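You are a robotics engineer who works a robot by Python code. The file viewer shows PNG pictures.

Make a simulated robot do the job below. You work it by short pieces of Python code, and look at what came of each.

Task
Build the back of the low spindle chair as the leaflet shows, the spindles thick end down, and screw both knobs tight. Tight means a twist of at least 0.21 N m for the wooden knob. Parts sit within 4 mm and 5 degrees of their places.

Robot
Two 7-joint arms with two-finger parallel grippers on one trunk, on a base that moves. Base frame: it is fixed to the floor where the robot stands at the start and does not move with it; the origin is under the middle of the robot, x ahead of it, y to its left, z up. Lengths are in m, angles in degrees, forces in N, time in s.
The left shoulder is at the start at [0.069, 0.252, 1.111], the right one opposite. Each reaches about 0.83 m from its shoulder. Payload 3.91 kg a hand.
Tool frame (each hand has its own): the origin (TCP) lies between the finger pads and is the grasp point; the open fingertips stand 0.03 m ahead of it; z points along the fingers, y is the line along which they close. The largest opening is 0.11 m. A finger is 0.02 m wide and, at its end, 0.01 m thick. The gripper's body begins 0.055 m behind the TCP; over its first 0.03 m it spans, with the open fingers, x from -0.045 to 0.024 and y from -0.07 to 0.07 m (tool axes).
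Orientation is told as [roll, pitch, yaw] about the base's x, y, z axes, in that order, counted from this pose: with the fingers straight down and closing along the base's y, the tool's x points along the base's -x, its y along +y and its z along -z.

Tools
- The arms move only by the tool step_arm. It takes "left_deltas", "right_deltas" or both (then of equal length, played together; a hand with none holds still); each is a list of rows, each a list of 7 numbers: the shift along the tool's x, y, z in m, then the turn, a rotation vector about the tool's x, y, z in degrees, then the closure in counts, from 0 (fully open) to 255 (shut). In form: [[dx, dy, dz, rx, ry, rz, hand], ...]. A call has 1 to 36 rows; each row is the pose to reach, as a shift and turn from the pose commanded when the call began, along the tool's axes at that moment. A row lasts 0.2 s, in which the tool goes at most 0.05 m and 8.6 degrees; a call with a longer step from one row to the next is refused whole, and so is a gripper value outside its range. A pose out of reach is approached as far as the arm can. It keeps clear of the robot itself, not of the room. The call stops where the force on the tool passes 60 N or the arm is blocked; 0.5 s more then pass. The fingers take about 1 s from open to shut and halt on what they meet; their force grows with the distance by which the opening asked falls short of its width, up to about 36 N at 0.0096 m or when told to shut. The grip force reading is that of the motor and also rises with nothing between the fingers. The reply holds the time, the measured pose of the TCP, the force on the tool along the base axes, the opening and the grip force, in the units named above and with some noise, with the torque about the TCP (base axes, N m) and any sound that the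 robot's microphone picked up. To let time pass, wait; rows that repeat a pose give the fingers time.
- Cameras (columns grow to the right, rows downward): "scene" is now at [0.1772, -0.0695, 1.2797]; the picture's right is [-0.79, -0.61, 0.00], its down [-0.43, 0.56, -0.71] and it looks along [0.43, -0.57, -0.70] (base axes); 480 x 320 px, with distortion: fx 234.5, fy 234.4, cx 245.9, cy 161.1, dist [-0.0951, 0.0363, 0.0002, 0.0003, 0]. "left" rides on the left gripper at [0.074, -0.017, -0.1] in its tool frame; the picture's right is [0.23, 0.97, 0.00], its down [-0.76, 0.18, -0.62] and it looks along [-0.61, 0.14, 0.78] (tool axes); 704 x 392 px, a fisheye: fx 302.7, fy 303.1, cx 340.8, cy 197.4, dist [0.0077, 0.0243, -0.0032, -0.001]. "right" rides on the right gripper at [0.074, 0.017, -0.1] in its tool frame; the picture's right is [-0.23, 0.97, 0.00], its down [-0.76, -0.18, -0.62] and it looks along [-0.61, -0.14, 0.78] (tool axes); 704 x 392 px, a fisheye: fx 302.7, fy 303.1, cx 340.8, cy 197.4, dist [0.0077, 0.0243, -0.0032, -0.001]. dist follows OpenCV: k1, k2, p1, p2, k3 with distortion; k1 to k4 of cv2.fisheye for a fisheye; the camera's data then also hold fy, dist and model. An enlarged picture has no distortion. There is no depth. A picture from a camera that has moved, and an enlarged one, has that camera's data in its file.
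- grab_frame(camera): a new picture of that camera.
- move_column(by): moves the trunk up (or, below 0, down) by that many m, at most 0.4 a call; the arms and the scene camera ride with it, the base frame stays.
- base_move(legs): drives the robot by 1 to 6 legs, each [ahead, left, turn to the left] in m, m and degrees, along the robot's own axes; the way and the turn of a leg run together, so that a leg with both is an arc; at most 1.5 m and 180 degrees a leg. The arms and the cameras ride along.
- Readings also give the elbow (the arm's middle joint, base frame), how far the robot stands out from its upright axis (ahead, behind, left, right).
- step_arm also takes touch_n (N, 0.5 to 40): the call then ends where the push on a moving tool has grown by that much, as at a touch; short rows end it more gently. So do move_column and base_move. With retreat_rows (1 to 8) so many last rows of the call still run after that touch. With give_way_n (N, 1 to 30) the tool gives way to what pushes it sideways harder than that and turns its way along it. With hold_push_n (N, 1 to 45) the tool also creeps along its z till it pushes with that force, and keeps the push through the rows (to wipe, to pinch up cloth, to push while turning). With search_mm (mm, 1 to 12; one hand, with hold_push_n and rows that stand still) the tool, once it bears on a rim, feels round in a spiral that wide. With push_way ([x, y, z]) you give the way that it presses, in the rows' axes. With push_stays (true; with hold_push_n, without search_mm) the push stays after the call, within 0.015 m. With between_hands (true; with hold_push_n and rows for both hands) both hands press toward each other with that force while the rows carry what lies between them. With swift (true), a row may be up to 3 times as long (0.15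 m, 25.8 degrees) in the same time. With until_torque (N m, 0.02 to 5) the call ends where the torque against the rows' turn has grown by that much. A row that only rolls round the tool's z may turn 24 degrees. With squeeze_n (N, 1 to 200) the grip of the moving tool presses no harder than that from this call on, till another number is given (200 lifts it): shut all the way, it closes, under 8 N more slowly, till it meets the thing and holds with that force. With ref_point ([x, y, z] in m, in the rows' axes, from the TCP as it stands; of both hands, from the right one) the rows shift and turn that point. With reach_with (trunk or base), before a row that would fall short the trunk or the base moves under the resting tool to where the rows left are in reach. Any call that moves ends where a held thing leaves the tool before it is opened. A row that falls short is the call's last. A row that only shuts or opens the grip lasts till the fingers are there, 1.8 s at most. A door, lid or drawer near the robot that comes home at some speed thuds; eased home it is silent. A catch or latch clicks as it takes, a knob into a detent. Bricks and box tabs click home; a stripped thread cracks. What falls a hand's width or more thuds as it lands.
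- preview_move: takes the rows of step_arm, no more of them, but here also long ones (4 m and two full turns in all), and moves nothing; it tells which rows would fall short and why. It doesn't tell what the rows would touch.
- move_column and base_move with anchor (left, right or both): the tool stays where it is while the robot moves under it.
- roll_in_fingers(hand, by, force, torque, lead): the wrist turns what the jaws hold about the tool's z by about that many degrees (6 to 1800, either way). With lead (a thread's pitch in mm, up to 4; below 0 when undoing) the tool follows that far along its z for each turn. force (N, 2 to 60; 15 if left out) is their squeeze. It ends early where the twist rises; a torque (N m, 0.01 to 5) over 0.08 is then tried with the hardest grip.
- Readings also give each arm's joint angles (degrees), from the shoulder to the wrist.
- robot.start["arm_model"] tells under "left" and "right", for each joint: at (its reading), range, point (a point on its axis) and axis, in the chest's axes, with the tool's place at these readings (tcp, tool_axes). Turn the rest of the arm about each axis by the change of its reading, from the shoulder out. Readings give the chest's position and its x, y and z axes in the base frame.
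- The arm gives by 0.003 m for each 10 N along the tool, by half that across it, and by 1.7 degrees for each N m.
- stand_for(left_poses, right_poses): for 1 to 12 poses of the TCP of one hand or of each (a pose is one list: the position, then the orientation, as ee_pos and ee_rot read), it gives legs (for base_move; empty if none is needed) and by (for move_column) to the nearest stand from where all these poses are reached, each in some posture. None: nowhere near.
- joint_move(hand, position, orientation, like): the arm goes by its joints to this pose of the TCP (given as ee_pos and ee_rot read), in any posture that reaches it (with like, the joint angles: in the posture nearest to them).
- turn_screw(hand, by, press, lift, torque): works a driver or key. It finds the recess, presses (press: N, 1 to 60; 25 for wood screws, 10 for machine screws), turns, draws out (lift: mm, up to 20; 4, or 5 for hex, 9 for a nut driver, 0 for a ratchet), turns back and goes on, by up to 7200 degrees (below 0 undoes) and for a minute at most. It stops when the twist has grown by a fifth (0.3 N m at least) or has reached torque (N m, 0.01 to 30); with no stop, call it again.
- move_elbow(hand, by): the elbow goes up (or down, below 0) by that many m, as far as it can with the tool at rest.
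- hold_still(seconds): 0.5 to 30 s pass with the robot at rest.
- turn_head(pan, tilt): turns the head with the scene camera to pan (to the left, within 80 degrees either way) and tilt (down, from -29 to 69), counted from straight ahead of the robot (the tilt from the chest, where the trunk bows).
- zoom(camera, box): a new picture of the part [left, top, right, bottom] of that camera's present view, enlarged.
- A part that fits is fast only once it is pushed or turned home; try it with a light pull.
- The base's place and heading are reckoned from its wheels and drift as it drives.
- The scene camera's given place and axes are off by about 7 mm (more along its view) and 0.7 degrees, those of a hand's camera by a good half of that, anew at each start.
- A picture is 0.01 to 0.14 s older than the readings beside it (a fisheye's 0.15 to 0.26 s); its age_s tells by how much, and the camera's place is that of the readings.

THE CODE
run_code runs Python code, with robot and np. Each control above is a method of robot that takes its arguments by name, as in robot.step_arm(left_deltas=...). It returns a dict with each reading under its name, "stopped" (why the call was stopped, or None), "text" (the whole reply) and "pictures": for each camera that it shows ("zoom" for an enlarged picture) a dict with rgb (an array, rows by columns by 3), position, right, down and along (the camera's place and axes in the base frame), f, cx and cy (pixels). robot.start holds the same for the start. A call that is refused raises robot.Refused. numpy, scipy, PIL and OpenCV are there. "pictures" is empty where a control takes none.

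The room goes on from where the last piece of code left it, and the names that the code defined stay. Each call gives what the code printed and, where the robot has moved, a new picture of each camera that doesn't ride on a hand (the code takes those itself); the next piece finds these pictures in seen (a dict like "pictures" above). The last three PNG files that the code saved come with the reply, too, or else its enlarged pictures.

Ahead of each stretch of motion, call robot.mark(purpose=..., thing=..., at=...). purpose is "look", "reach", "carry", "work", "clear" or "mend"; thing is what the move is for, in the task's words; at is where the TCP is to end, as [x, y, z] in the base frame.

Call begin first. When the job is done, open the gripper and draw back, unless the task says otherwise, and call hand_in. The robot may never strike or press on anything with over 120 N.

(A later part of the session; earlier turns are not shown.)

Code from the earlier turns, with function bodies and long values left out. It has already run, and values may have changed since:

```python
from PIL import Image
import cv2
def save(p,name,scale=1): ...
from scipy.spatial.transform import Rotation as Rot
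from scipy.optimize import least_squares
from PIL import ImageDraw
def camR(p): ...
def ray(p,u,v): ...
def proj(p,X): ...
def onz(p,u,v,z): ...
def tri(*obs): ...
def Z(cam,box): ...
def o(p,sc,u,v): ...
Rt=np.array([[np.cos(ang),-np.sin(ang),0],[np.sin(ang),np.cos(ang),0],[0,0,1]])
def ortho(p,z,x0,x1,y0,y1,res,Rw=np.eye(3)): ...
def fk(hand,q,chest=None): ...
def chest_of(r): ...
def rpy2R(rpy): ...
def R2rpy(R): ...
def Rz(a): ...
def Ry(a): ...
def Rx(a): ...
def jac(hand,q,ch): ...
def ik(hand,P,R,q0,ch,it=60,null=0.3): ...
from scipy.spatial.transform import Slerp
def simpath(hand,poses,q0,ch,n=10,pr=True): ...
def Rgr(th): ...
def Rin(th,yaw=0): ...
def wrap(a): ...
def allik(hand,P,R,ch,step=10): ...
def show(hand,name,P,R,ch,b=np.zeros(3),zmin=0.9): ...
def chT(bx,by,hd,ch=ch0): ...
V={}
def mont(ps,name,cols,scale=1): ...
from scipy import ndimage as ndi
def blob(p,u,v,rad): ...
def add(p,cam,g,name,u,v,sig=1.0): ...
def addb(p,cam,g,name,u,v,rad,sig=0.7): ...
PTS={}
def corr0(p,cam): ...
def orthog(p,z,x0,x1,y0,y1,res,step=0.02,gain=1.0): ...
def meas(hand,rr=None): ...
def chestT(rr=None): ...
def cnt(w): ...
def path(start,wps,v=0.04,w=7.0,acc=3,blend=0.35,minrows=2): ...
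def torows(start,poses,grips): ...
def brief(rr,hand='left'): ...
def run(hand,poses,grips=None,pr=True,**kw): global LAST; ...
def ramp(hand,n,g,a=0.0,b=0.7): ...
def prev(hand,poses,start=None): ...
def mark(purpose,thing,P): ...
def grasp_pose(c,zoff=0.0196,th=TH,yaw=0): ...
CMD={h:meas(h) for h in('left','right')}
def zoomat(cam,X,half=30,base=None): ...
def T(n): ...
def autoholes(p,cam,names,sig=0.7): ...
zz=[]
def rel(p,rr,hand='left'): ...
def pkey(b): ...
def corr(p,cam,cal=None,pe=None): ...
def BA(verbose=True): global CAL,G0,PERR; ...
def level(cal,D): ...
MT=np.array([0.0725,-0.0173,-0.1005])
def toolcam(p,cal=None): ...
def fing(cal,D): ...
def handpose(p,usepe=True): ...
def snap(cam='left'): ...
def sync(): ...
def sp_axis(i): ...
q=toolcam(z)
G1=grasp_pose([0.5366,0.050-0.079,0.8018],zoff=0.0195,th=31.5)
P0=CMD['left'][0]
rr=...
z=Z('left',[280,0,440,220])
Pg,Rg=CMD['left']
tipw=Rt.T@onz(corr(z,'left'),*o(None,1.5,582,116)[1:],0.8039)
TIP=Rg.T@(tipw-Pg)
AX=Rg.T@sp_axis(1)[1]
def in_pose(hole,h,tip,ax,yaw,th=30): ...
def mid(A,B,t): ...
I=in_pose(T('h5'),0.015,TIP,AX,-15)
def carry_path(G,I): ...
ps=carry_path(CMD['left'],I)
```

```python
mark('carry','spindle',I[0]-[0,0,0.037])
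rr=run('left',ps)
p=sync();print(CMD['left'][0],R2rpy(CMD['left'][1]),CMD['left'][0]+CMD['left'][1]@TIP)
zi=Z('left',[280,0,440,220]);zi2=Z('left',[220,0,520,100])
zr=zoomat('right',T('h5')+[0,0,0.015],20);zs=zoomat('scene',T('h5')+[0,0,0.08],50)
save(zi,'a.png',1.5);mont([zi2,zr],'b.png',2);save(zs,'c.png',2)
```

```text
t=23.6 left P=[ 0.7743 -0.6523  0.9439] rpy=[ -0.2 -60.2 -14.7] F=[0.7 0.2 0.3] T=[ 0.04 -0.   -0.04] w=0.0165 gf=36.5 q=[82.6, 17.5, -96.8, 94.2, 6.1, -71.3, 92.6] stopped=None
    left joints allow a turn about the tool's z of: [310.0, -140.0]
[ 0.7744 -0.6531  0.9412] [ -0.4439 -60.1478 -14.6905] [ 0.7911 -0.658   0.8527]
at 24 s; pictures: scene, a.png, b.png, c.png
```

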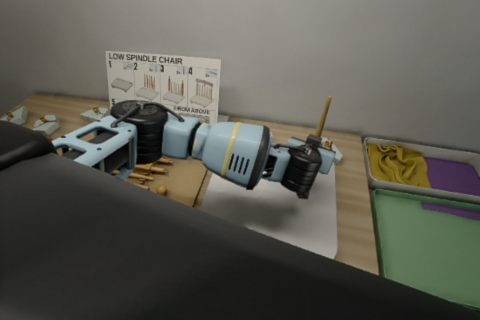

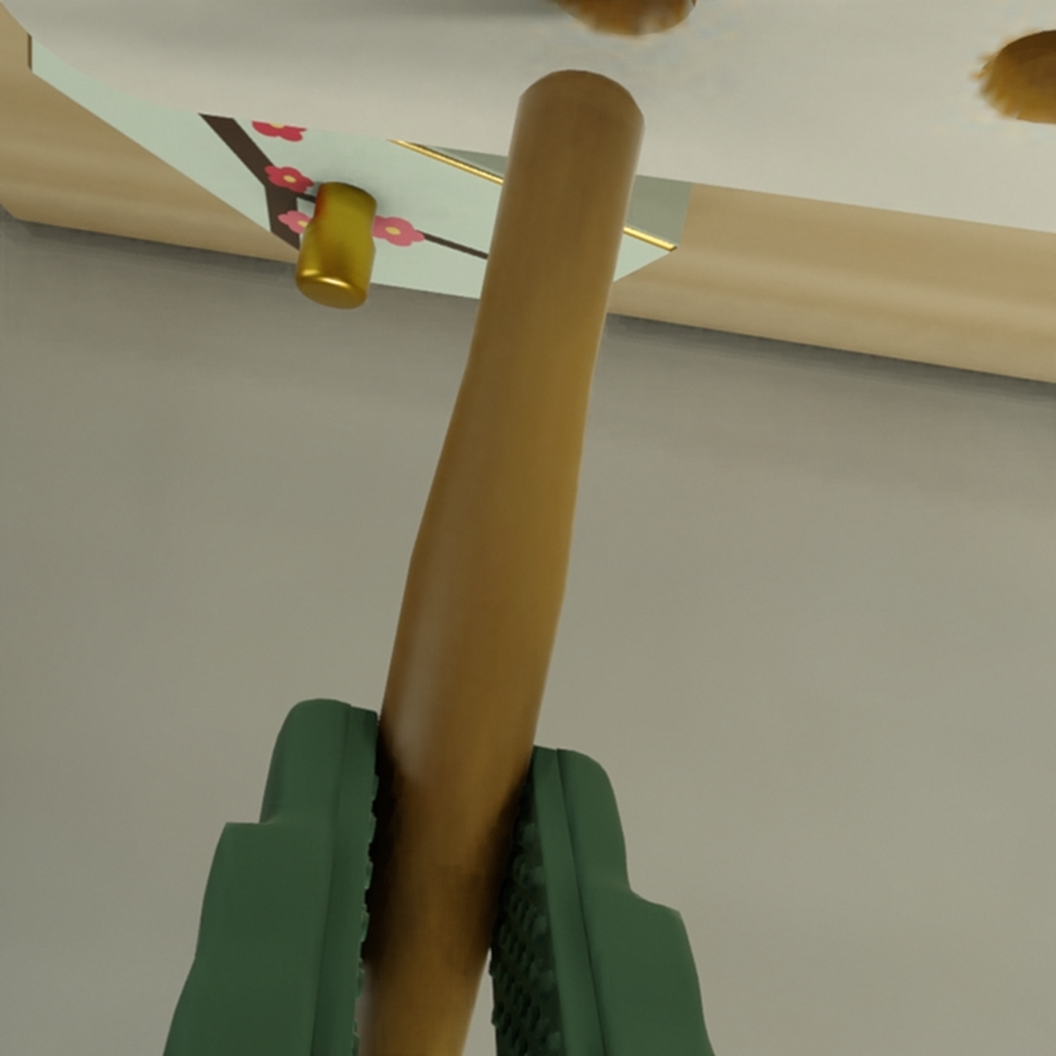

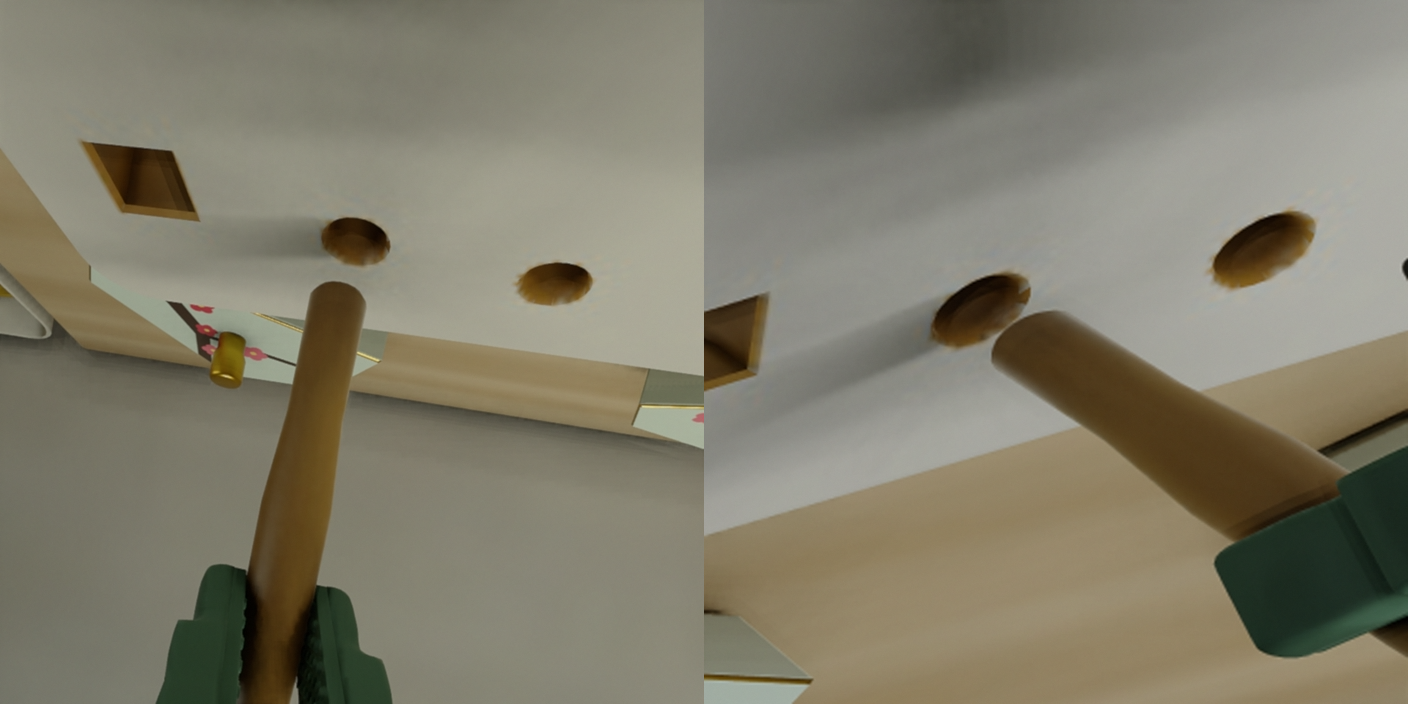

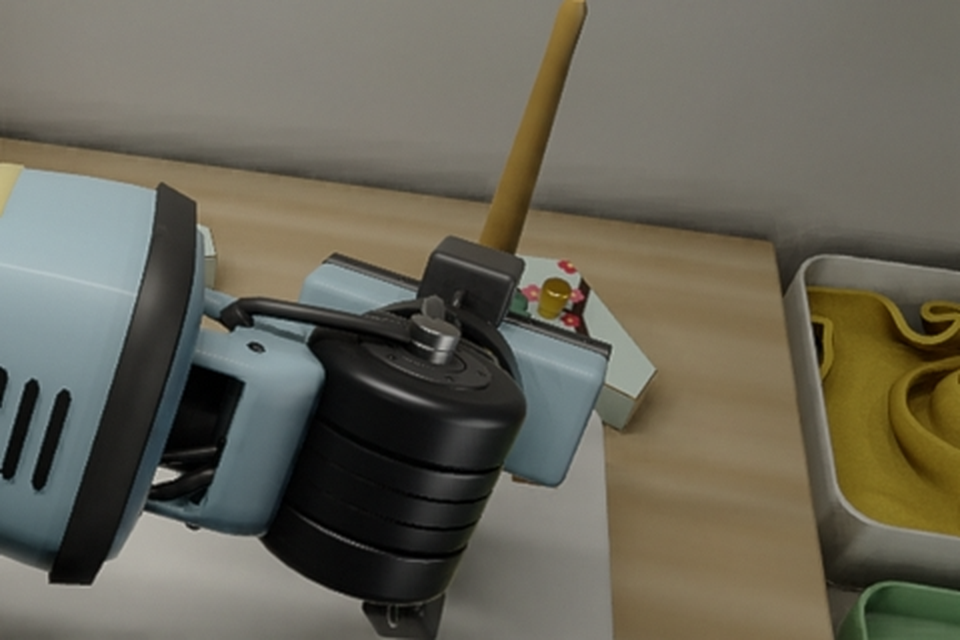

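```python
def fitpose(p,cam,names,pr=False):
    """camera pose of this picture, nudged so that the given holes match"""
    q=corr(p,cam,None,np.zeros(6));H,W=p['rgb'].shape[:2];uv=[];X=[]
    for n in names:
        u,v=proj(q,PTS[n])[0];rr=0.017 if n[0]=='p' else 0.0115
        e=np.abs(proj(q,PTS[n]+np.array([[rr*np.cos(a),rr*np.sin(a),0] for a in np.arange(0,6.3,0.4)]))-[u,v]).max()
        if not(e*0.8<u<W-e*0.8 and e*0.8<v<H-e*0.8): continue
        a,b,k=blob(p,u,v,e);uv.append((a,b));X.append(PTS[n])
        if pr: print(cam,n,np.round([a-u,b-v],1),k)
    f=lambda x:np.r_[((proj(corr(p,cam,None,x),X)-uv)/0.7).ravel(),x[:3]/0.001,x[3:]/np.radians(0.2)]
    x=least_squares(f,np.zeros(6),x_scale=0.001).x
    if pr: print('  pe',np.round(x[:3]*1000,1),np.round(np.degrees(x[3:]),2),'res',np.round(f(x)[:-6]*0.7,1))
    return corr(p,cam,None,x)
def vview(q,C,s0=-0.02,s1=0.02,z0=-0.012,z1=0.06,res=0.0001):
    """picture laid on the upright plane through C that faces the camera; returns image, lateral axis"""
    d=C-Rt.T@q['position'];d[2]=0;d/=np.linalg.norm(d);e=np.array([d[1],-d[0],0])
    ss=np.arange(s0,s1,res);zz=np.arange(z1,z0,-res);ZZ,SS=np.meshgrid(zz,ss,indexing='ij')
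    P=C+SS.reshape(-1,1)*e+ZZ.reshape(-1,1)*[0,0,1];uv=proj(q,P@Rt.T).astype(np.float32)
    return cv2.remap(q['rgb'],uv[:,0].reshape(SS.shape),uv[:,1].reshape(SS.shape),cv2.INTER_CUBIC),e,ss,zz
def edges(im,ss,zz,z,half,c0=0,tol=0.006):
    i=np.argmin(abs(zz-z));row=ndi.gaussian_filter1d(im[i-5:i+6,:,2].astype(float).mean(0),2);g=np.gradient(row)
    a=(abs(ss-c0+half)<tol);b=(abs(ss-c0-half)<tol)
    return ss[a][np.argmin(g[a])],ss[b][np.argmax(g[b])]
def align(pics,C,zs,half=0.007,show=True,name='a.png'):
    A=[];B=[];ims=[]
    for q in pics:
        im,e,ss,zz=vview(q,C);E=np.array([edges(im,ss,zz,z,half) for z in zs]);c=E.mean(1)
        print('  centre mm',np.round(c*1000,1),'width',np.round((E[:,1]-E[:,0])*1000,1),'e',e[:2]);A.append(e[:2]);B.append(np.median(c))
        im=Image.fromarray(np.clip(im*1.4,0,255).astype(np.uint8));d=ImageDraw.Draw(im);d.line([200,0,200,im.height],fill=(0,255,255))
        for z in np.arange(0,0.06,0.01): v=np.argmin(abs(zz-z));d.line([180,v,220,v],fill=(0,255,255))
        for z,ee in zip(zs,E):
            for s_ in ee: u=np.argmin(abs(ss-s_));v=np.argmin(abs(zz-z));d.ellipse([u-2,v-2,u+2,v+2],fill=(255,0,0))
        ims.append(np.array(im))
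    if show: mont(ims,name,len(ims))
    return np.linalg.lstsq(np.array(A),np.array(B),rcond=None)[0]
ql=fitpose(zi2,'left',['pR','h5','h4'],True);qr=fitpose(zr,'right',['h4','h5'],True)
off=align([ql,qr],T('h5'),[0.016,0.019,0.022,0.025]);print(off*1000)
P,R=handpose(zi2);print('tip by left cam',P+R@TIP-T('h5'))
def handfrom(q):
    t=toolcam(q);R=camR(q).T@camR(t);return Rt.T@(q['position']-R@t['position']),Rt.T@R
P,R=handfrom(ql);print('tip by fitted left cam',P+R@TIP-T('h5'),R@AX)
```

```text
left pR [ -5.  -19.4] 5777
left h5 [ -4. -16.] 2625
left h4 [ -1.9 -15.4] 2479
  pe [0.7 2.4 0.8] [-0.27  0.18 -0.09] res [-0.5  0.7  0.7 -0.6 -0.1  0.2]
right h4 [  1.  -11.8] 5096
right h5 [17.3  4.7] 8260
  pe [-5.2 -1.3 -0.7] [ 1.25 -0.08  1.45] res [ 6.2  4.9 -6.8 -5.1]
  centre mm [1.  1.2 1.1 1. ] width [13.7 13.4 13.5 13.7] e [-0.1283 -0.9917]
  centre mm [-0.6 -0.5 -0.4 -0.4] width [13.8 13.8 13.8 13.9] e [ 0.6423 -0.7664]
[-1.7535 -0.8824]
tip by left cam [-0.0036 -0.0021  0.0123]
tip by fitted left cam [-0.0027 -0.0006  0.0151] [ 0.0056 -0.0042 -1.    ]
at 24 s; pictures: a.png
```

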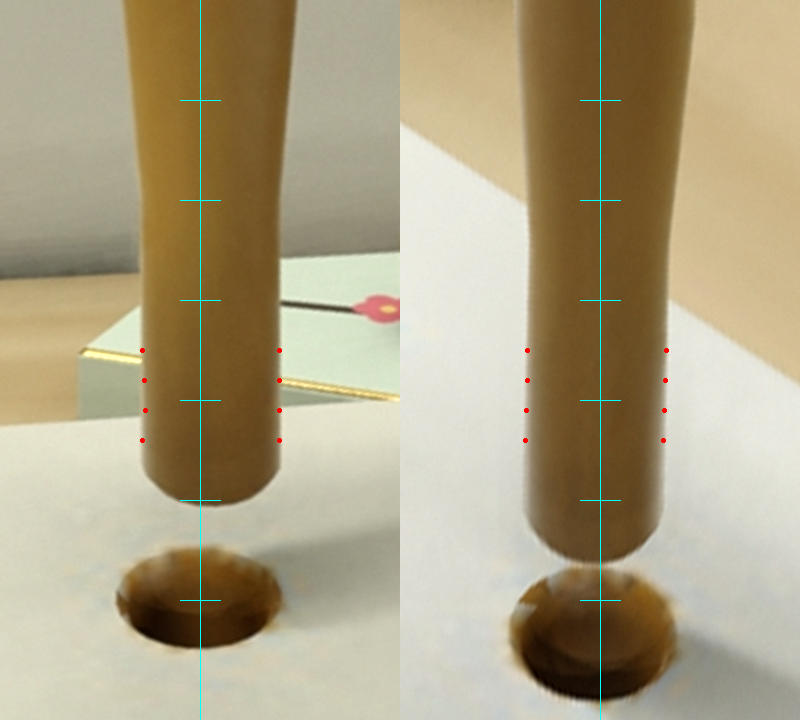

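```python
P0,R0_=CMD['left']
P1=P0+[0.0009,0.0009,-0.007]
ps=[(P1,R0_)]+[(P1+[0,0,-d],R0_) for d in np.arange(0.004,0.0361,0.004)]
rr=run('left',ps,touch_n=8)
p=sync();print(CMD['left'][0],CMD['left'][0]-P0,R2rpy(CMD['left'][1]))
zi2=Z('left',[220,0,520,100]);zr=zoomat('right',T('h5')+[0,0,0.015],20)
mont([zi2,zr],'b.png',2)
```

```text
t=26.3 left P=[ 0.7753 -0.6499  0.9064] rpy=[ -0.1 -60.2 -14.8] F=[ 1.4  0.6 -0.1] T=[-0.   -0.01  0.03] w=0.0165 gf=36.1 q=[78.5, 16.6, -97.3, 89.9, 1.7, -68.3, 93.9] stopped=stopped in row 10 (left hand): the force on the tool changed by as much as was asked; the commanded pose now lies on the row's line, as far along as the tool got
    left joints allow a turn about the tool's z of: [310.0, -140.0] | stopped in row 10 (left hand): the force on the tool changed by as much as was asked; the commanded pose now lies on the row's line, as far along as the tool got
[ 0.7756 -0.651   0.9054] [ 0.0012  0.0021 -0.0358] [ -0.2879 -60.2454 -14.8369]
at 26 s; pictures: scene, b.png
```

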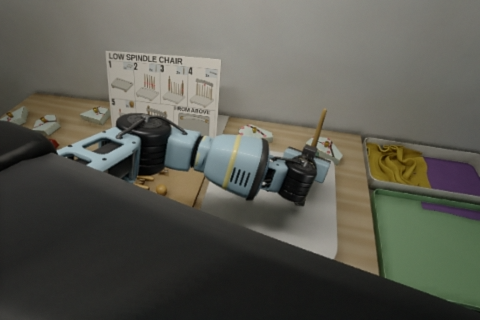

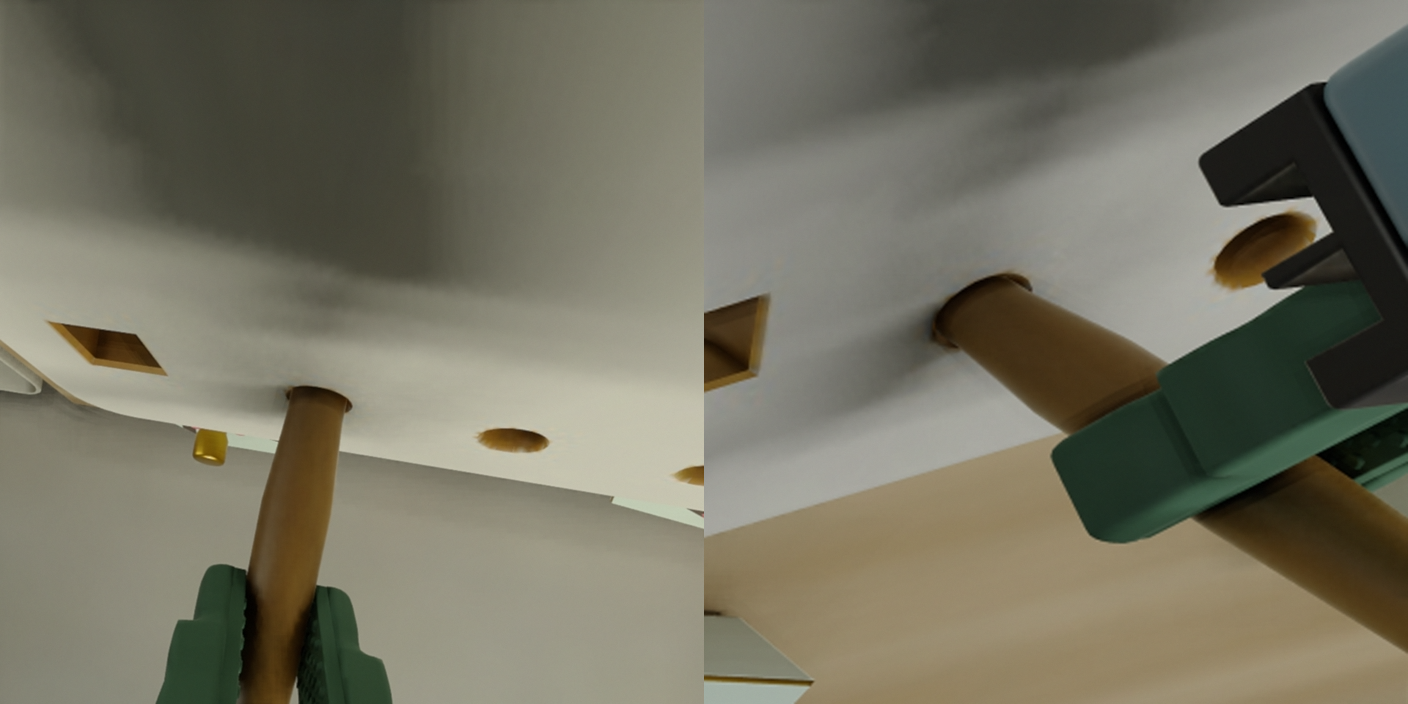

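```python
Pb,Rb=CMD['left']
mark('work','spindle',Pb-[0,0,0.002])
ps=[(Pb+[0,0,-d],Rb) for d in (0.002,0.004,0.005,0.005,0.005)]
rr=run('left',ps,touch_n=25)
p=snap();print(handpose(p)[0]-Pb)
zi3=Z('left',[220,0,520,100]);zr3=zoomat('right',T('h5')+[0,0,0.015],20)
mont([zi3,zr3],'b.png',2)
```

```text
t=27.5 left P=[ 0.7753 -0.6499  0.9062] rpy=[  0.  -60.4 -14.9] F=[-2.7  1.7 11.7] T=[ 0.09 -0.03  0.04] w=0.0165 gf=36.7 q=[78.3, 16.6, -97.2, 89.6, 1.4, -68.1, 93.9] stopped=None
    left joints allow a turn about the tool's z of: [310.0, -140.0]
[ 0.0009 -0.001  -0.0008]
at 28 s; pictures: scene, b.png
```

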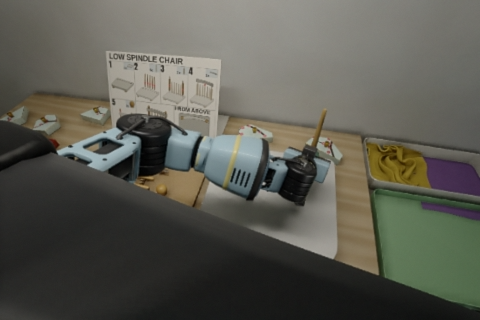

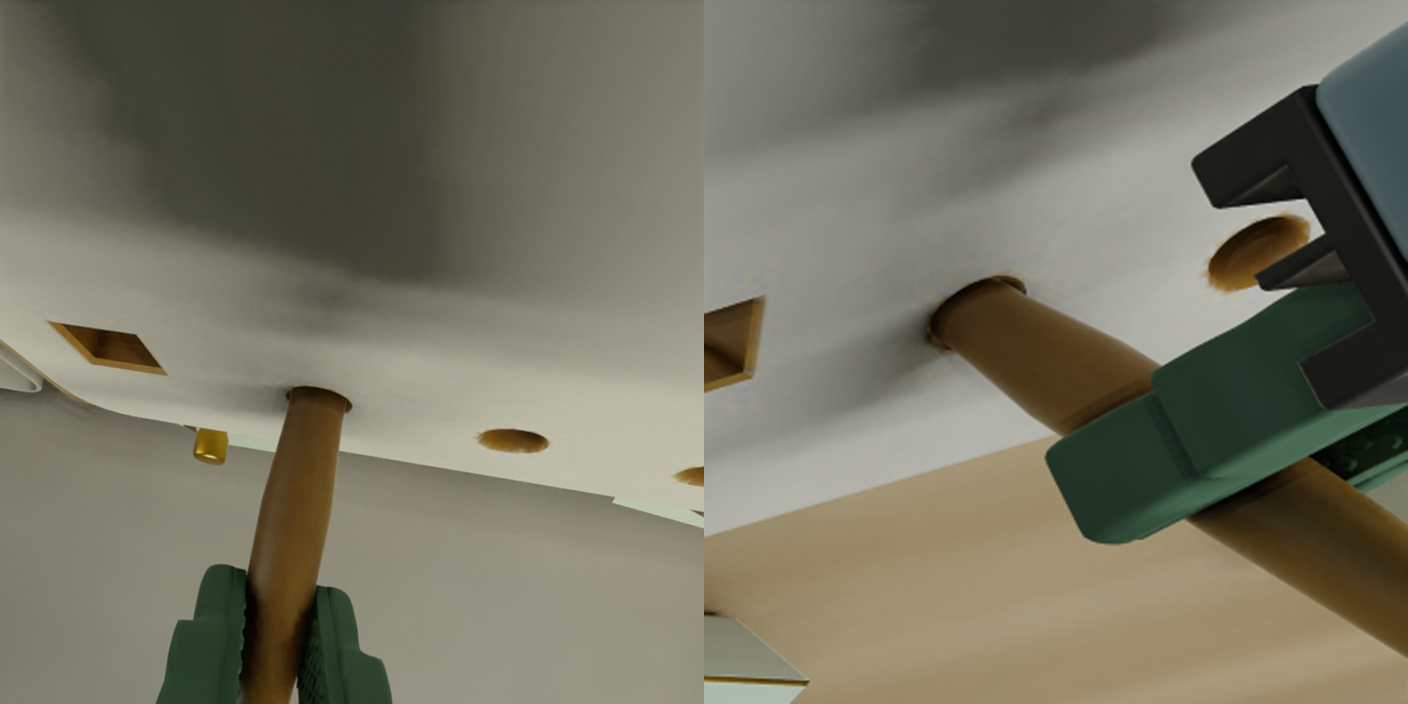

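```python
ps=[(Pb+[0,0,-d],Rb) for d in (0.008,0.0105,0.0105,0.0105)]
rr=run('left',ps,touch_n=20)
p=snap();print(handpose(p)[0]-Pb)
zi4=Z('left',[220,0,520,100])
ps=[(Pb+[0,0,-d],Rb) for d in (0.005,0.0,-0.002,-0.002,-0.002,-0.002)]
rr=run('left',ps)
p=snap();print(handpose(p)[0]-Pb)
zi5=Z('left',[220,0,520,100])
mont([k['rgb'][330:480,230:410] for k in (zi2,zi3,zi4,zi5)],'b.png',2,4)
```

```text
t=28.5 left P=[ 0.7756 -0.6508  0.9062] rpy=[  0.  -61.1 -15. ] F=[-3.1  3.8 19.7] T=[ 0.09 -0.12  0.07] w=0.0165 gf=36.2 q=[78.0, 16.4, -97.2, 89.2, 0.4, -68.0, 94.2] stopped=None
    left joints allow a turn about the tool's z of: [310.0, -140.0]
[ 0.0011 -0.0007 -0.0003]
t=29.8 left P=[ 0.7772 -0.6511  0.9081] rpy=[  0.  -60.1 -14.9] F=[ 0.1  0.4 -0.3] T=[ 0.07  0.03 -0.03] w=0.0165 gf=36.0 q=[78.3, 16.7, -96.6, 89.9, 1.9, -68.2, 93.2] stopped=None
    left joints allow a turn about the tool's z of: [310.0, -140.0]
[ 0.0017 -0.0007  0.0022]
at 30 s; pictures: scene, b.png
```

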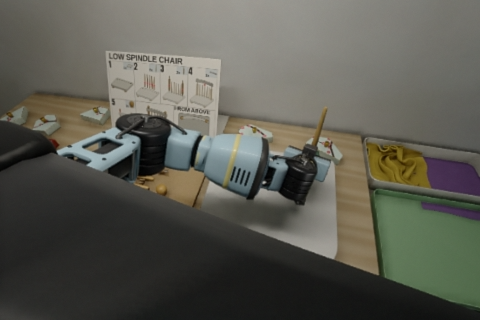

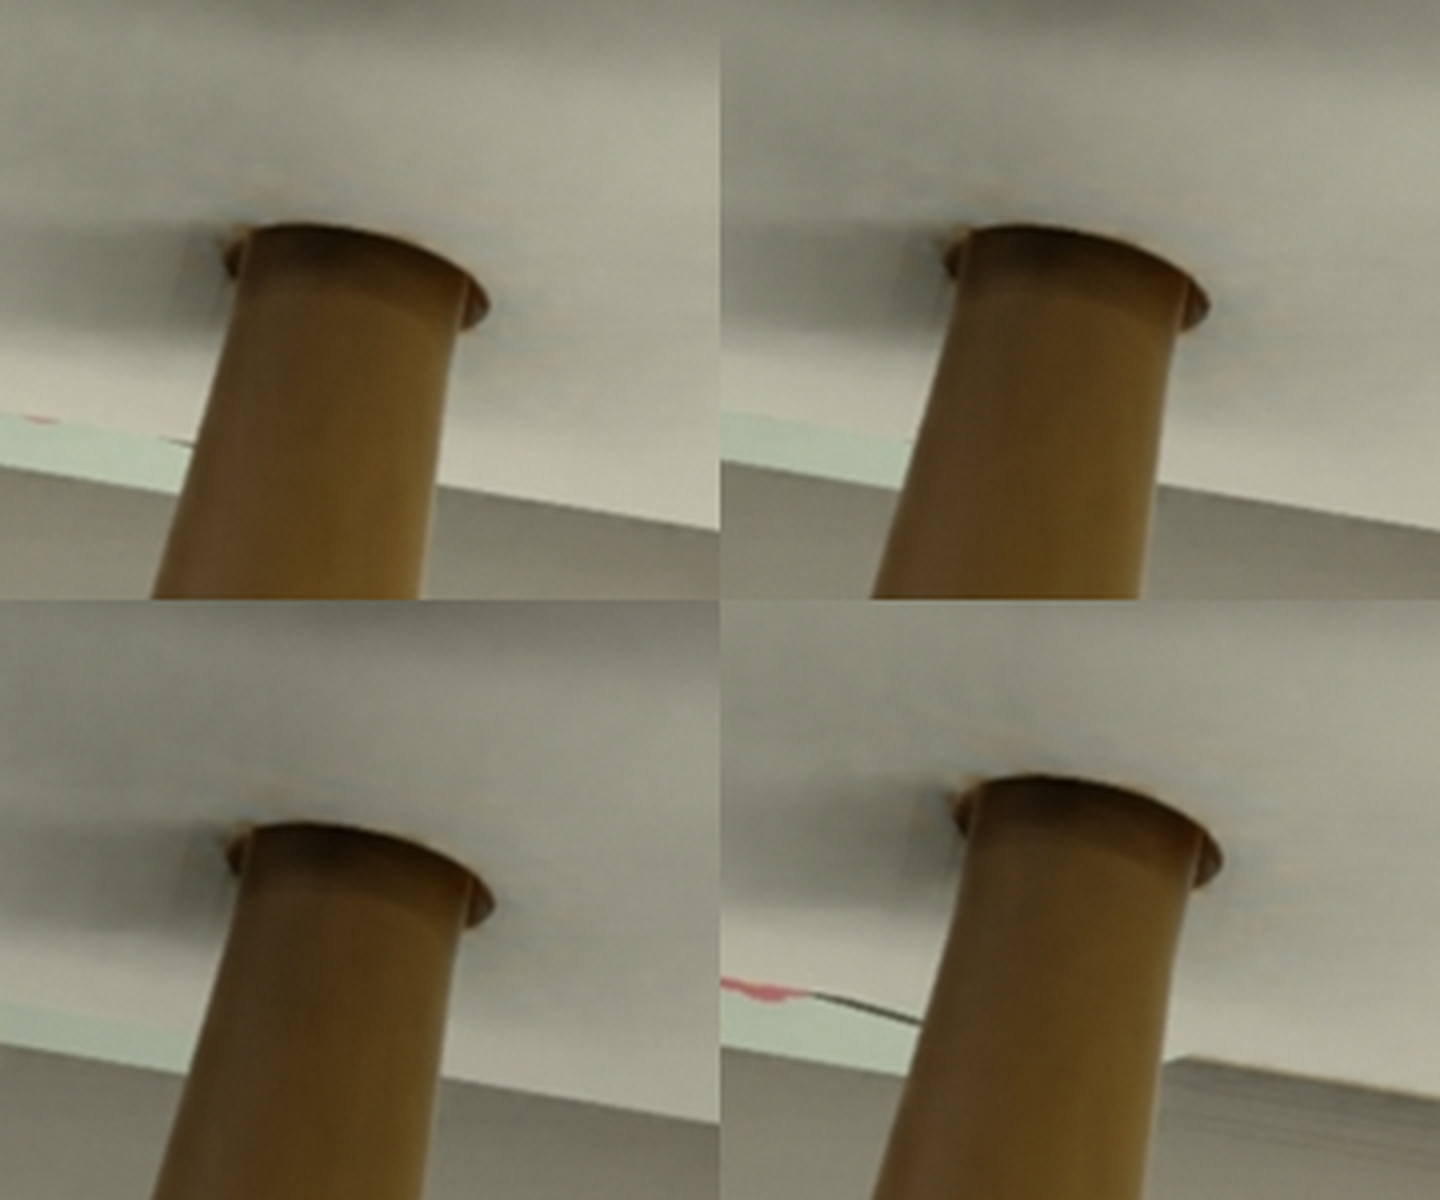

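```python
def enh(a): 
    a=a.astype(float);return np.clip((a-20)*2.6,0,255).astype(np.uint8)
a=orthog(corr(zz[2],'left'),0.8405,0.77,0.815,-0.72,-0.59,0.0001,step=0.01);b=orthog(corr(V['l1a'],'left'),0.8405,0.77,0.815,-0.72,-0.59,0.0001,step=0.01)
save(np.vstack([enh(a),enh(b)]),'a.png')
print(Rt.T@zz[2]['position'],Rt.T@V['l1a']['position'])
```

```text
[ 0.6024 -0.6752  1.2945] [ 0.6035 -0.6751  1.1868]
at 30 s; pictures: a.png
```

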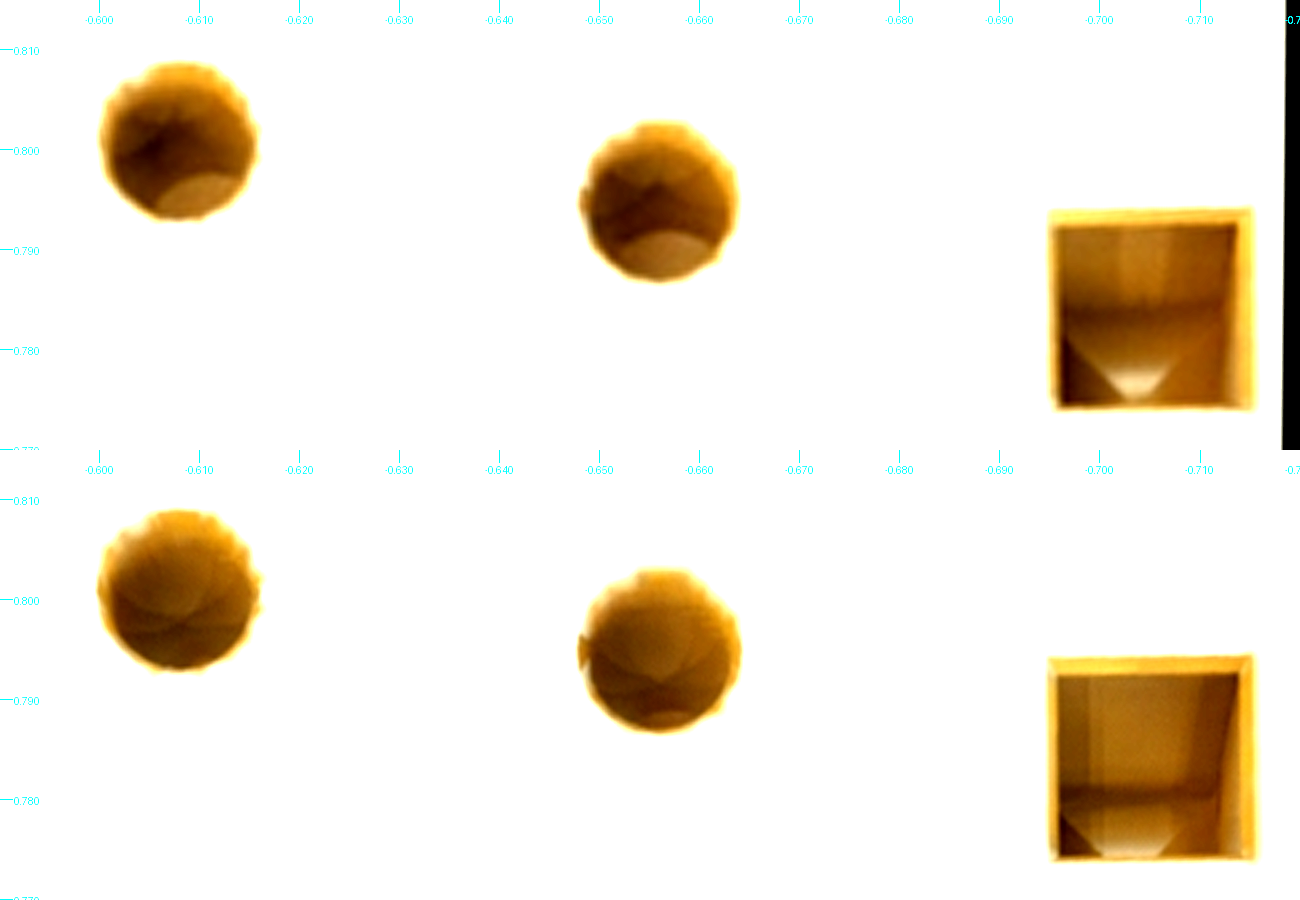

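```python
def depth_from(p,u,v,tip,ax):
    o_,d=ray(toolcam(p),u,v);x=np.linalg.lstsq(np.c_[d,ax],tip-o_,rcond=None)[0];return x[1]
print(depth_from(zi2,319,399.7,TIP,AX),depth_from(zi4,230+(361)/4,330+(878-600)/4,TIP,AX),depth_from(zi5,230+(1087-720)/4,330+(833-600)/4,TIP,AX))
# the same with the tip 2.3 mm further along the ray
dv=TIP-toolcam(zi2)['position'];dv/=np.linalg.norm(dv)
print(depth_from(zi2,319,399.7,TIP+dv*0.0023,AX))
```

```text
0.022212706858813644 0.022109493222254875 0.019539552027641446
0.022534567144141312
at 30 s; pictures: none, as the robot has not moved
```

```python
ps=[(Pb+[0,0,-d],Rb) for d in (0.002,0.006,0.010,0.014,0.018,0.019,0.019)]
rr=run('left',ps,touch_n=36)
zi6=Z('left',[220,0,520,100]);print(handpose(zi6)[0]-Pb)
mont([k['rgb'][330:480,230:410] for k in (zi2,zi6)],'b.png',2,4)
```

```text
t=31.4 left P=[ 0.7783 -0.6524  0.9015] rpy=[  0.2 -62.3 -15. ] F=[ 0.4  4.8 28.5] T=[ 0.1  -0.54  0.12] w=0.0165 gf=36.2 q=[77.5, 15.9, -97.8, 88.0, -1.4, -67.7, 95.5] stopped=None
    left joints allow a turn about the tool's z of: [310.0, -140.0]
[ 0.0016 -0.0015 -0.0048]
at 31 s; pictures: scene, b.png
```

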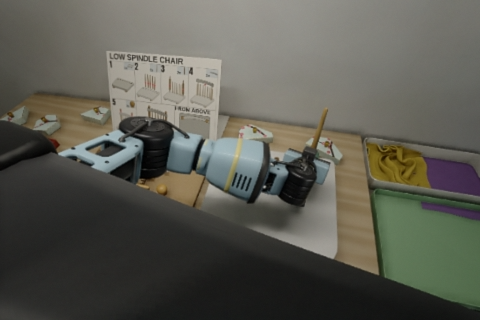

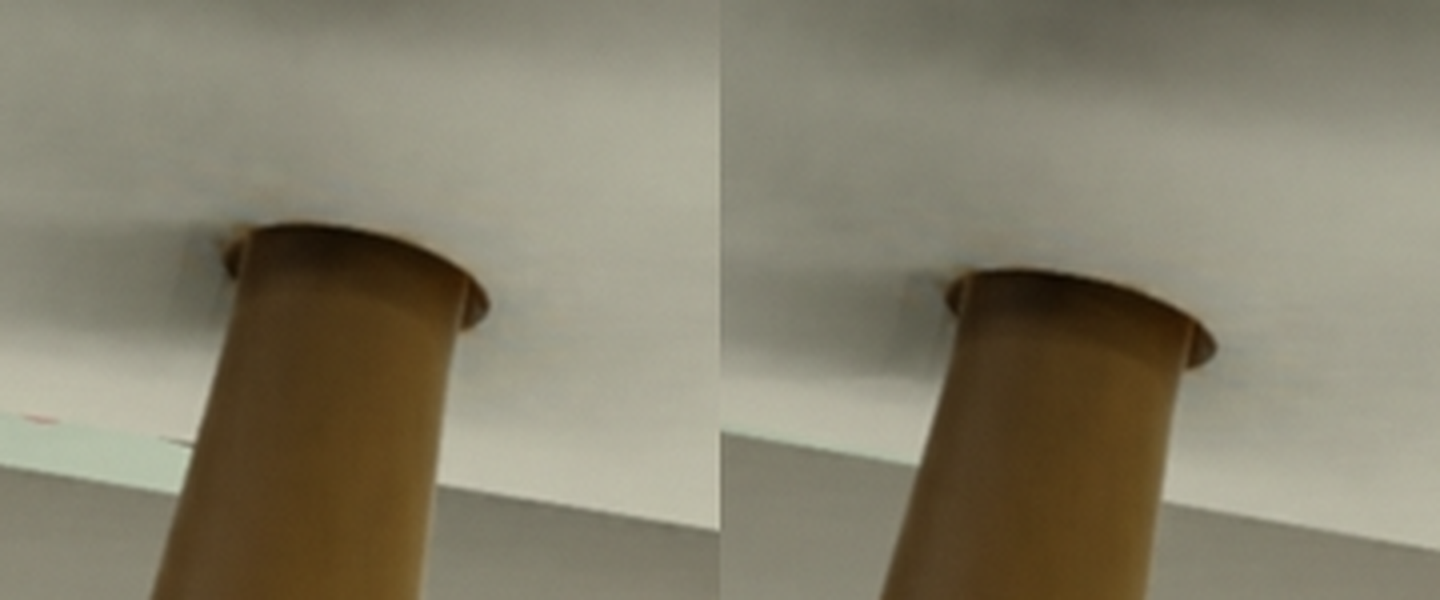

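```python
zr6=zoomat('right',T('h5')+[0,0,0.015],20)
def profile(p,tip,ax,ds):
    q=toolcam(p);v=tip-q['position'];e=np.cross(ax,v);e/=np.linalg.norm(e);ss=np.arange(-0.014,0.014,0.00005);out=[]
    for d in ds:
        P=tip-ax*d+ss[:,None]*e;uv=proj(q,P).astype(np.float32)
        row=cv2.remap(p['rgb'],uv[None,:,0],uv[None,:,1],cv2.INTER_CUBIC)[0,:,2].astype(float);g=np.gradient(ndi.gaussian_filter1d(row,6))
        a=ss[ss<-0.004][np.argmin(g[ss<-0.004])];b=ss[ss>0.004][np.argmax(g[ss>0.004])];out.append((b-a,(a+b)/2))
    return np.array(out)
ds=np.arange(0.028,0.062,0.003)
print(ds*1000)
for k in (zi2,zi3,zi4,zi5,zi6): print(np.round(profile(k,TIP,AX,ds)[:,0]*1000,1))
mont([zr,zr3,zr6,zi6],'b.png',2)
```

```text
[28. 31. 34. 37. 40. 43. 46. 49. 52. 55. 58. 61.]
[13.8 14.4 14.7 15.3 15.9 16.5 17.1 17.4 17.4 17.4 17.4 17.4]
[13.8 14.4 14.7 15.3 15.9 16.5 17.1 17.4 17.4 17.4 17.4 17.4]
[13.9 14.5 14.8 15.4 15.9 16.5 17.1 17.4 17.5 17.4 17.4 17.4]
[13.9 14.4 14.8 15.4 15.9 16.5 17.1 17.5 17.5 17.4 17.4 17.5]
[13.7 14.2 14.5 15.1 15.6 16.3 16.7 17.3 17.6 17.6 17.6 17.6]
at 31 s; pictures: b.png
```

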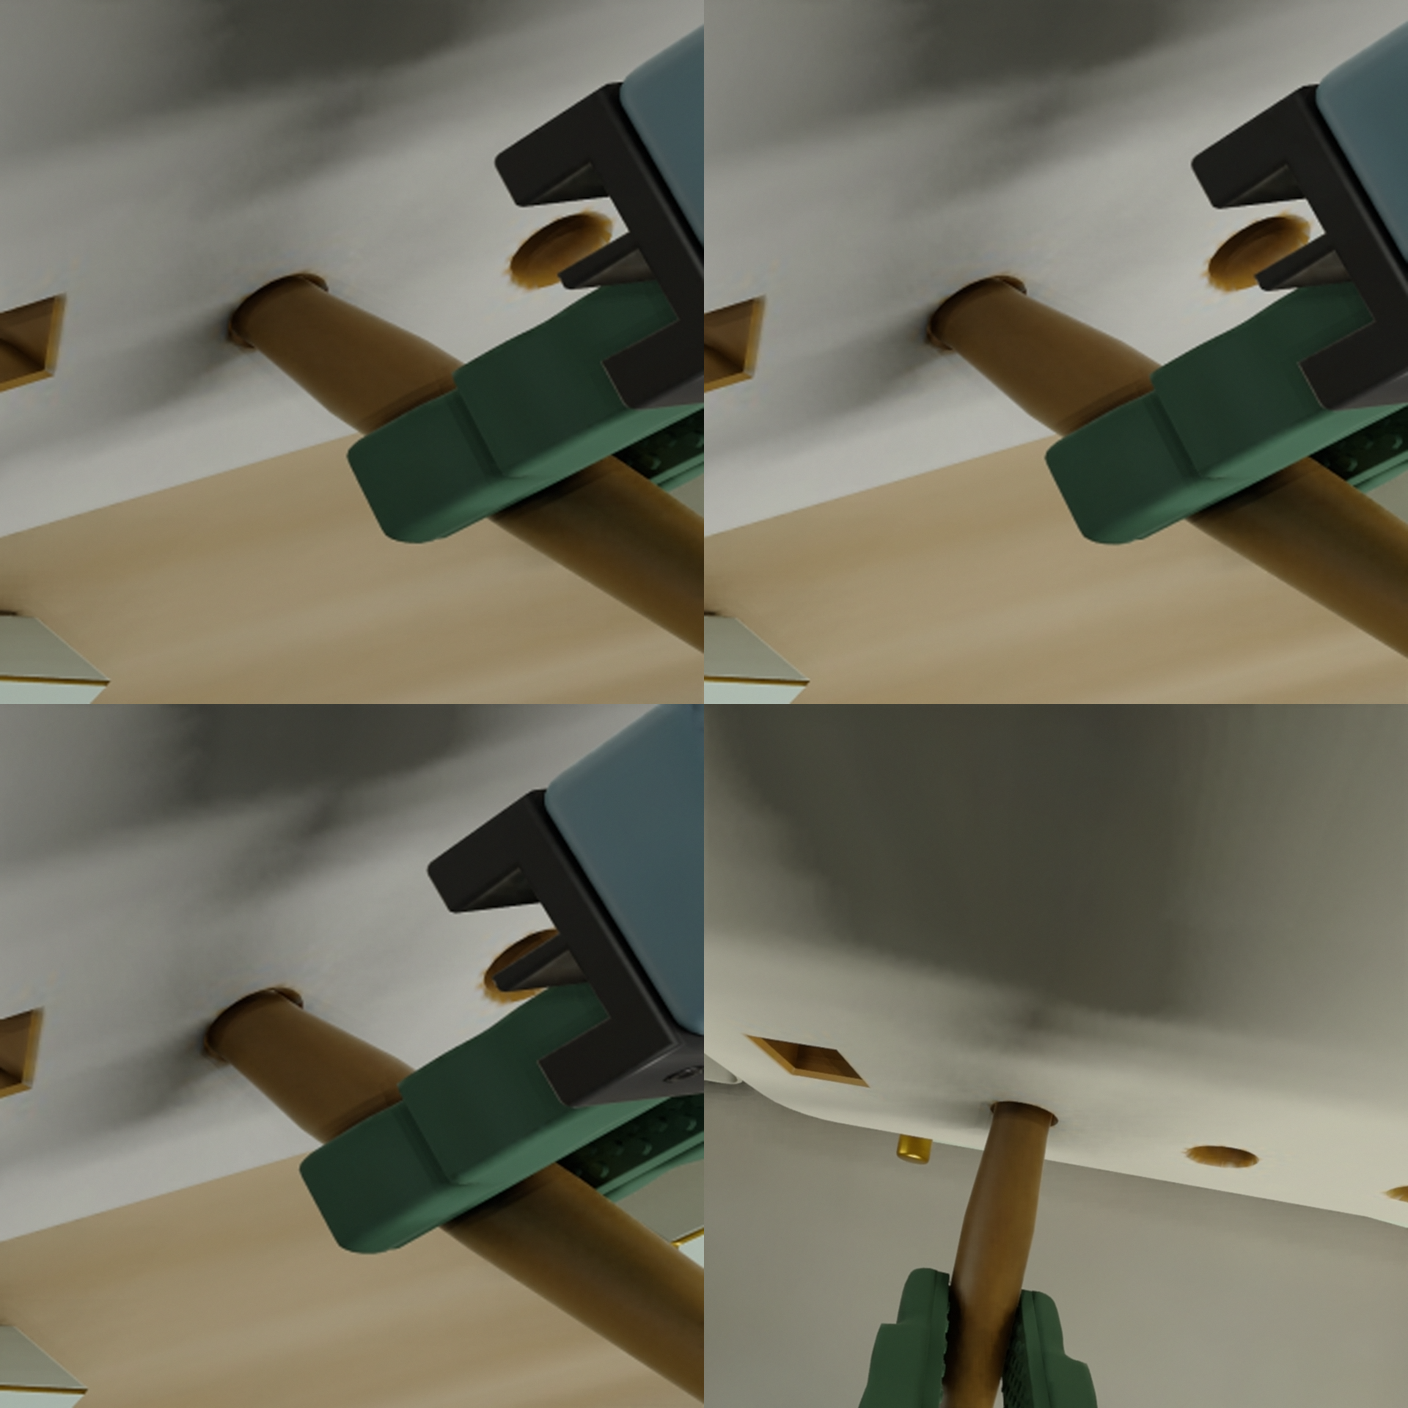

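```python
ps=[(Pb+[0,0,-d],Rb) for d in (0.012,0.005,0.001,0.0005,0.0005,0.0005)]
rr=run('left',ps)
zi7=Z('left',[220,0,520,100]);print(handpose(zi7)[0]-Pb)
print(np.round(profile(zi7,TIP,AX,ds)[:,0]*1000,1))
mont([k['rgb'][330:480,230:410] for k in (zi6,zi7)],'b.png',2,4)
```

```text
t=32.7 left P=[ 0.7788 -0.6512  0.9069] rpy=[ -0.3 -60.6 -14.6] F=[ 2.5 -1.4  0.4] T=[-0.07 -0.23 -0.01] w=0.0165 gf=36.9 q=[78.2, 16.6, -96.9, 89.6, 1.0, -68.1, 93.9] stopped=None
    left joints allow a turn about the tool's z of: [310.0, -140.0]
[ 0.0025 -0.0013  0.0007]
[13.7 13.9 14.3 14.8 15.4 16.  16.5 17.  17.5 17.5 17.5 17.5]
at 33 s; pictures: scene, b.png
```

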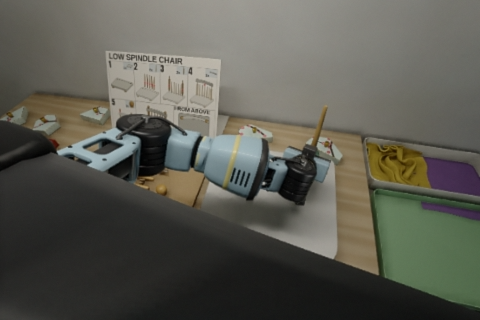

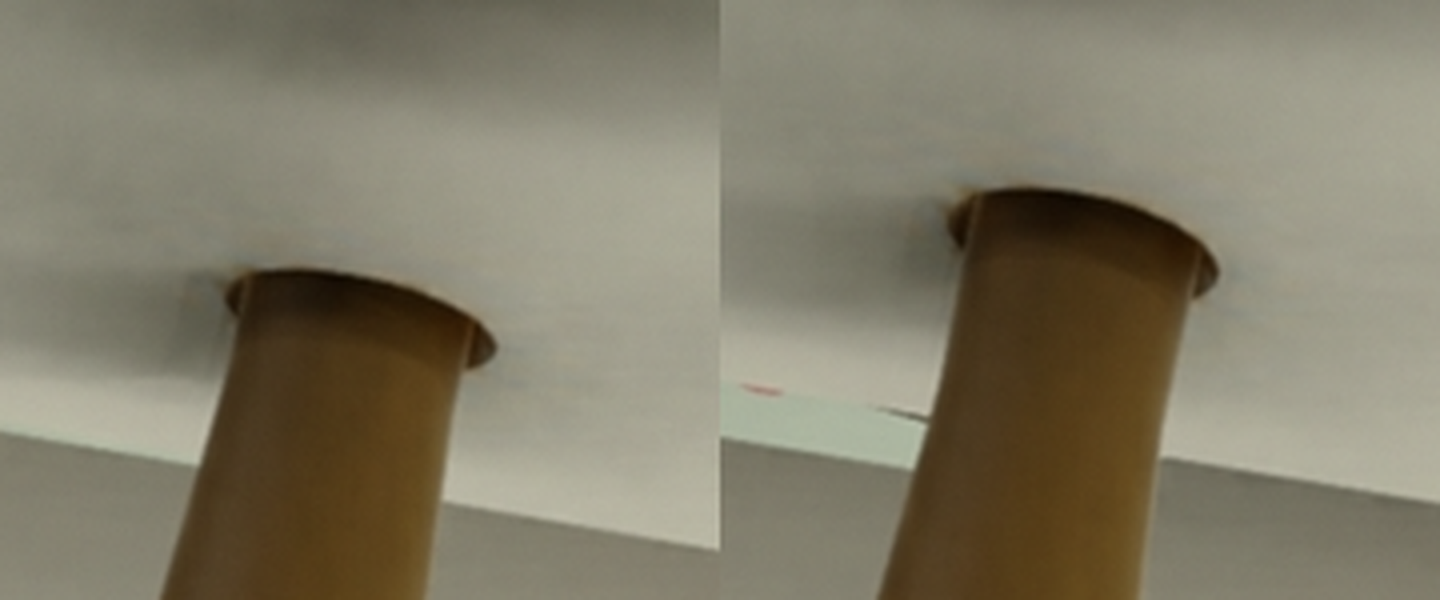

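```python
mark('carry','spindle',Pb-[0,0,0.004])
rr=run('left',[(Pb+[0,0,-0.003],Rb),(Pb+[0,0,-0.0065],Rb)],touch_n=6)
def release(w=0.03,thing='spindle'):
    P,R=CMD['left'];mark('clear',thing,P)
    return run('left',[(P,R)],[cnt(w)],pr=False)
def back_path(G,h=0.03):
    P,R=CMD['left'];d=R[:,2].copy();d[2]=0;d/=np.linalg.norm(d)
    return path(CMD['left'],[(P-d*0.075+[0,0,0.02],R),(np.array([0.64,-0.27,0.96]),mid(R,G[1],0.55)),(G[0]+[0,-0.015,0.085],G[1]),(G[0]+[0,0,h],G[1])],v=0.04,w=7.5,blend=0.45)
def sp_grasp(i,x=None,ye=0.0495):
    return grasp_pose([T('b%d'%i)[0]+0.0003 if x is None else x,ye-0.079,0.8018],zoff=0.0195,th=31.5)
def look_sp(i,name='a.png'):
    p=sync();z=Z('left',[280,0,440,220]);x0=T('b%d'%i)[0];res=0.0001
    a=ortho(corr(z,'left'),0.803,x0-0.03,x0+0.03,-0.04,0.07,res,Rt);xs=np.arange(x0+0.03,x0-0.03,-res);ys=np.arange(0.07,-0.04,-res)
    f=a.astype(float);w=ndi.gaussian_filter((f[...,0]-f[...,2])/(f.sum(2)+30),2);im=Image.fromarray(np.clip(f*1.4,0,255).astype(np.uint8));d=ImageDraw.Draw(im);cs=[]
    lum=ndi.gaussian_filter(f[...,0]-f[...,2],2)
    for y,half in((0.04,0.007),(0.03,0.007),(-0.011,0.009)):
        j=np.argmin(abs(ys-y));g=np.gradient(lum[:,j-8:j+8].mean(1))
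        m1=abs(xs-x0-half)<0.004;m2=abs(xs-x0+half)<0.004
        e1=xs[m1][np.argmax(g[m1])];e2=xs[m2][np.argmin(g[m2])];cs.append(((e1+e2)/2,e1-e2))
        for e in(e1,e2): v=np.argmin(abs(xs-e));d.ellipse([j-3,v-3,j+3,v+3],fill=(255,0,0))
    cs=np.array(cs);xc=cs[:2,0].mean();v=np.argmin(abs(xs-xc));g=np.gradient(lum[v-10:v+10].mean(0));m=abs(ys-0.053)<0.006;ye=ys[m][np.argmax(g[m])]
    j=np.argmin(abs(ys-ye));d.ellipse([j-3,v-3,j+3,v+3],fill=(255,0,0));im.save(name)
    print('centres',cs[:,0],'widths',cs[:,1],'end',ye,'hand',CMD['left'][0],np.round(R2rpy(CMD['left'][1]),2))
    return cs[:,0].mean(),ye-0.0042
release()
G=sp_grasp(2);ps=back_path(G);mark('reach','spindle',G[0])
rr=run('left',ps,ramp('left',len(ps),cnt(0.0235),0.3,0.5))
xc,ye=look_sp(2)
zs=zoomat('scene',T('h5')+[0,0,0.11],55);save(zs,'c.png',2)
```

```text
t=33.4 left P=[ 0.7771 -0.652   0.9011] rpy=[  0.  -60.7 -15. ] F=[1.3 0.7 5.1] T=[ 0.03 -0.22  0.02] w=0.0165 gf=36.0 q=[77.6, 16.3, -97.0, 88.7, 0.5, -67.7, 94.0] stopped=None
    left joints allow a turn about the tool's z of: [310.0, -140.0]
t=39.6 left P=[ 0.5726 -0.0384  0.8508] rpy=[ -0.4  31.7 -90.1] F=[ 0.2  0.3 -0.2] T=[-0.    0.01  0.04] w=0.0233 gf=0.0 q=[87.6, 87.0, -114.6, 110.1, 47.8, -75.2, -39.7] stopped=None
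    left joints allow a turn about the tool's z of: [130.0, -210.0]
centres [0.5715 0.5715 0.5715] widths [0.0134 0.0134 0.0173] end 0.05379999999999954 hand [ 0.5743 -0.0379  0.8511] [ -0.38  31.5  -90.11]
at 40 s; pictures: scene, a.png, c.png
```

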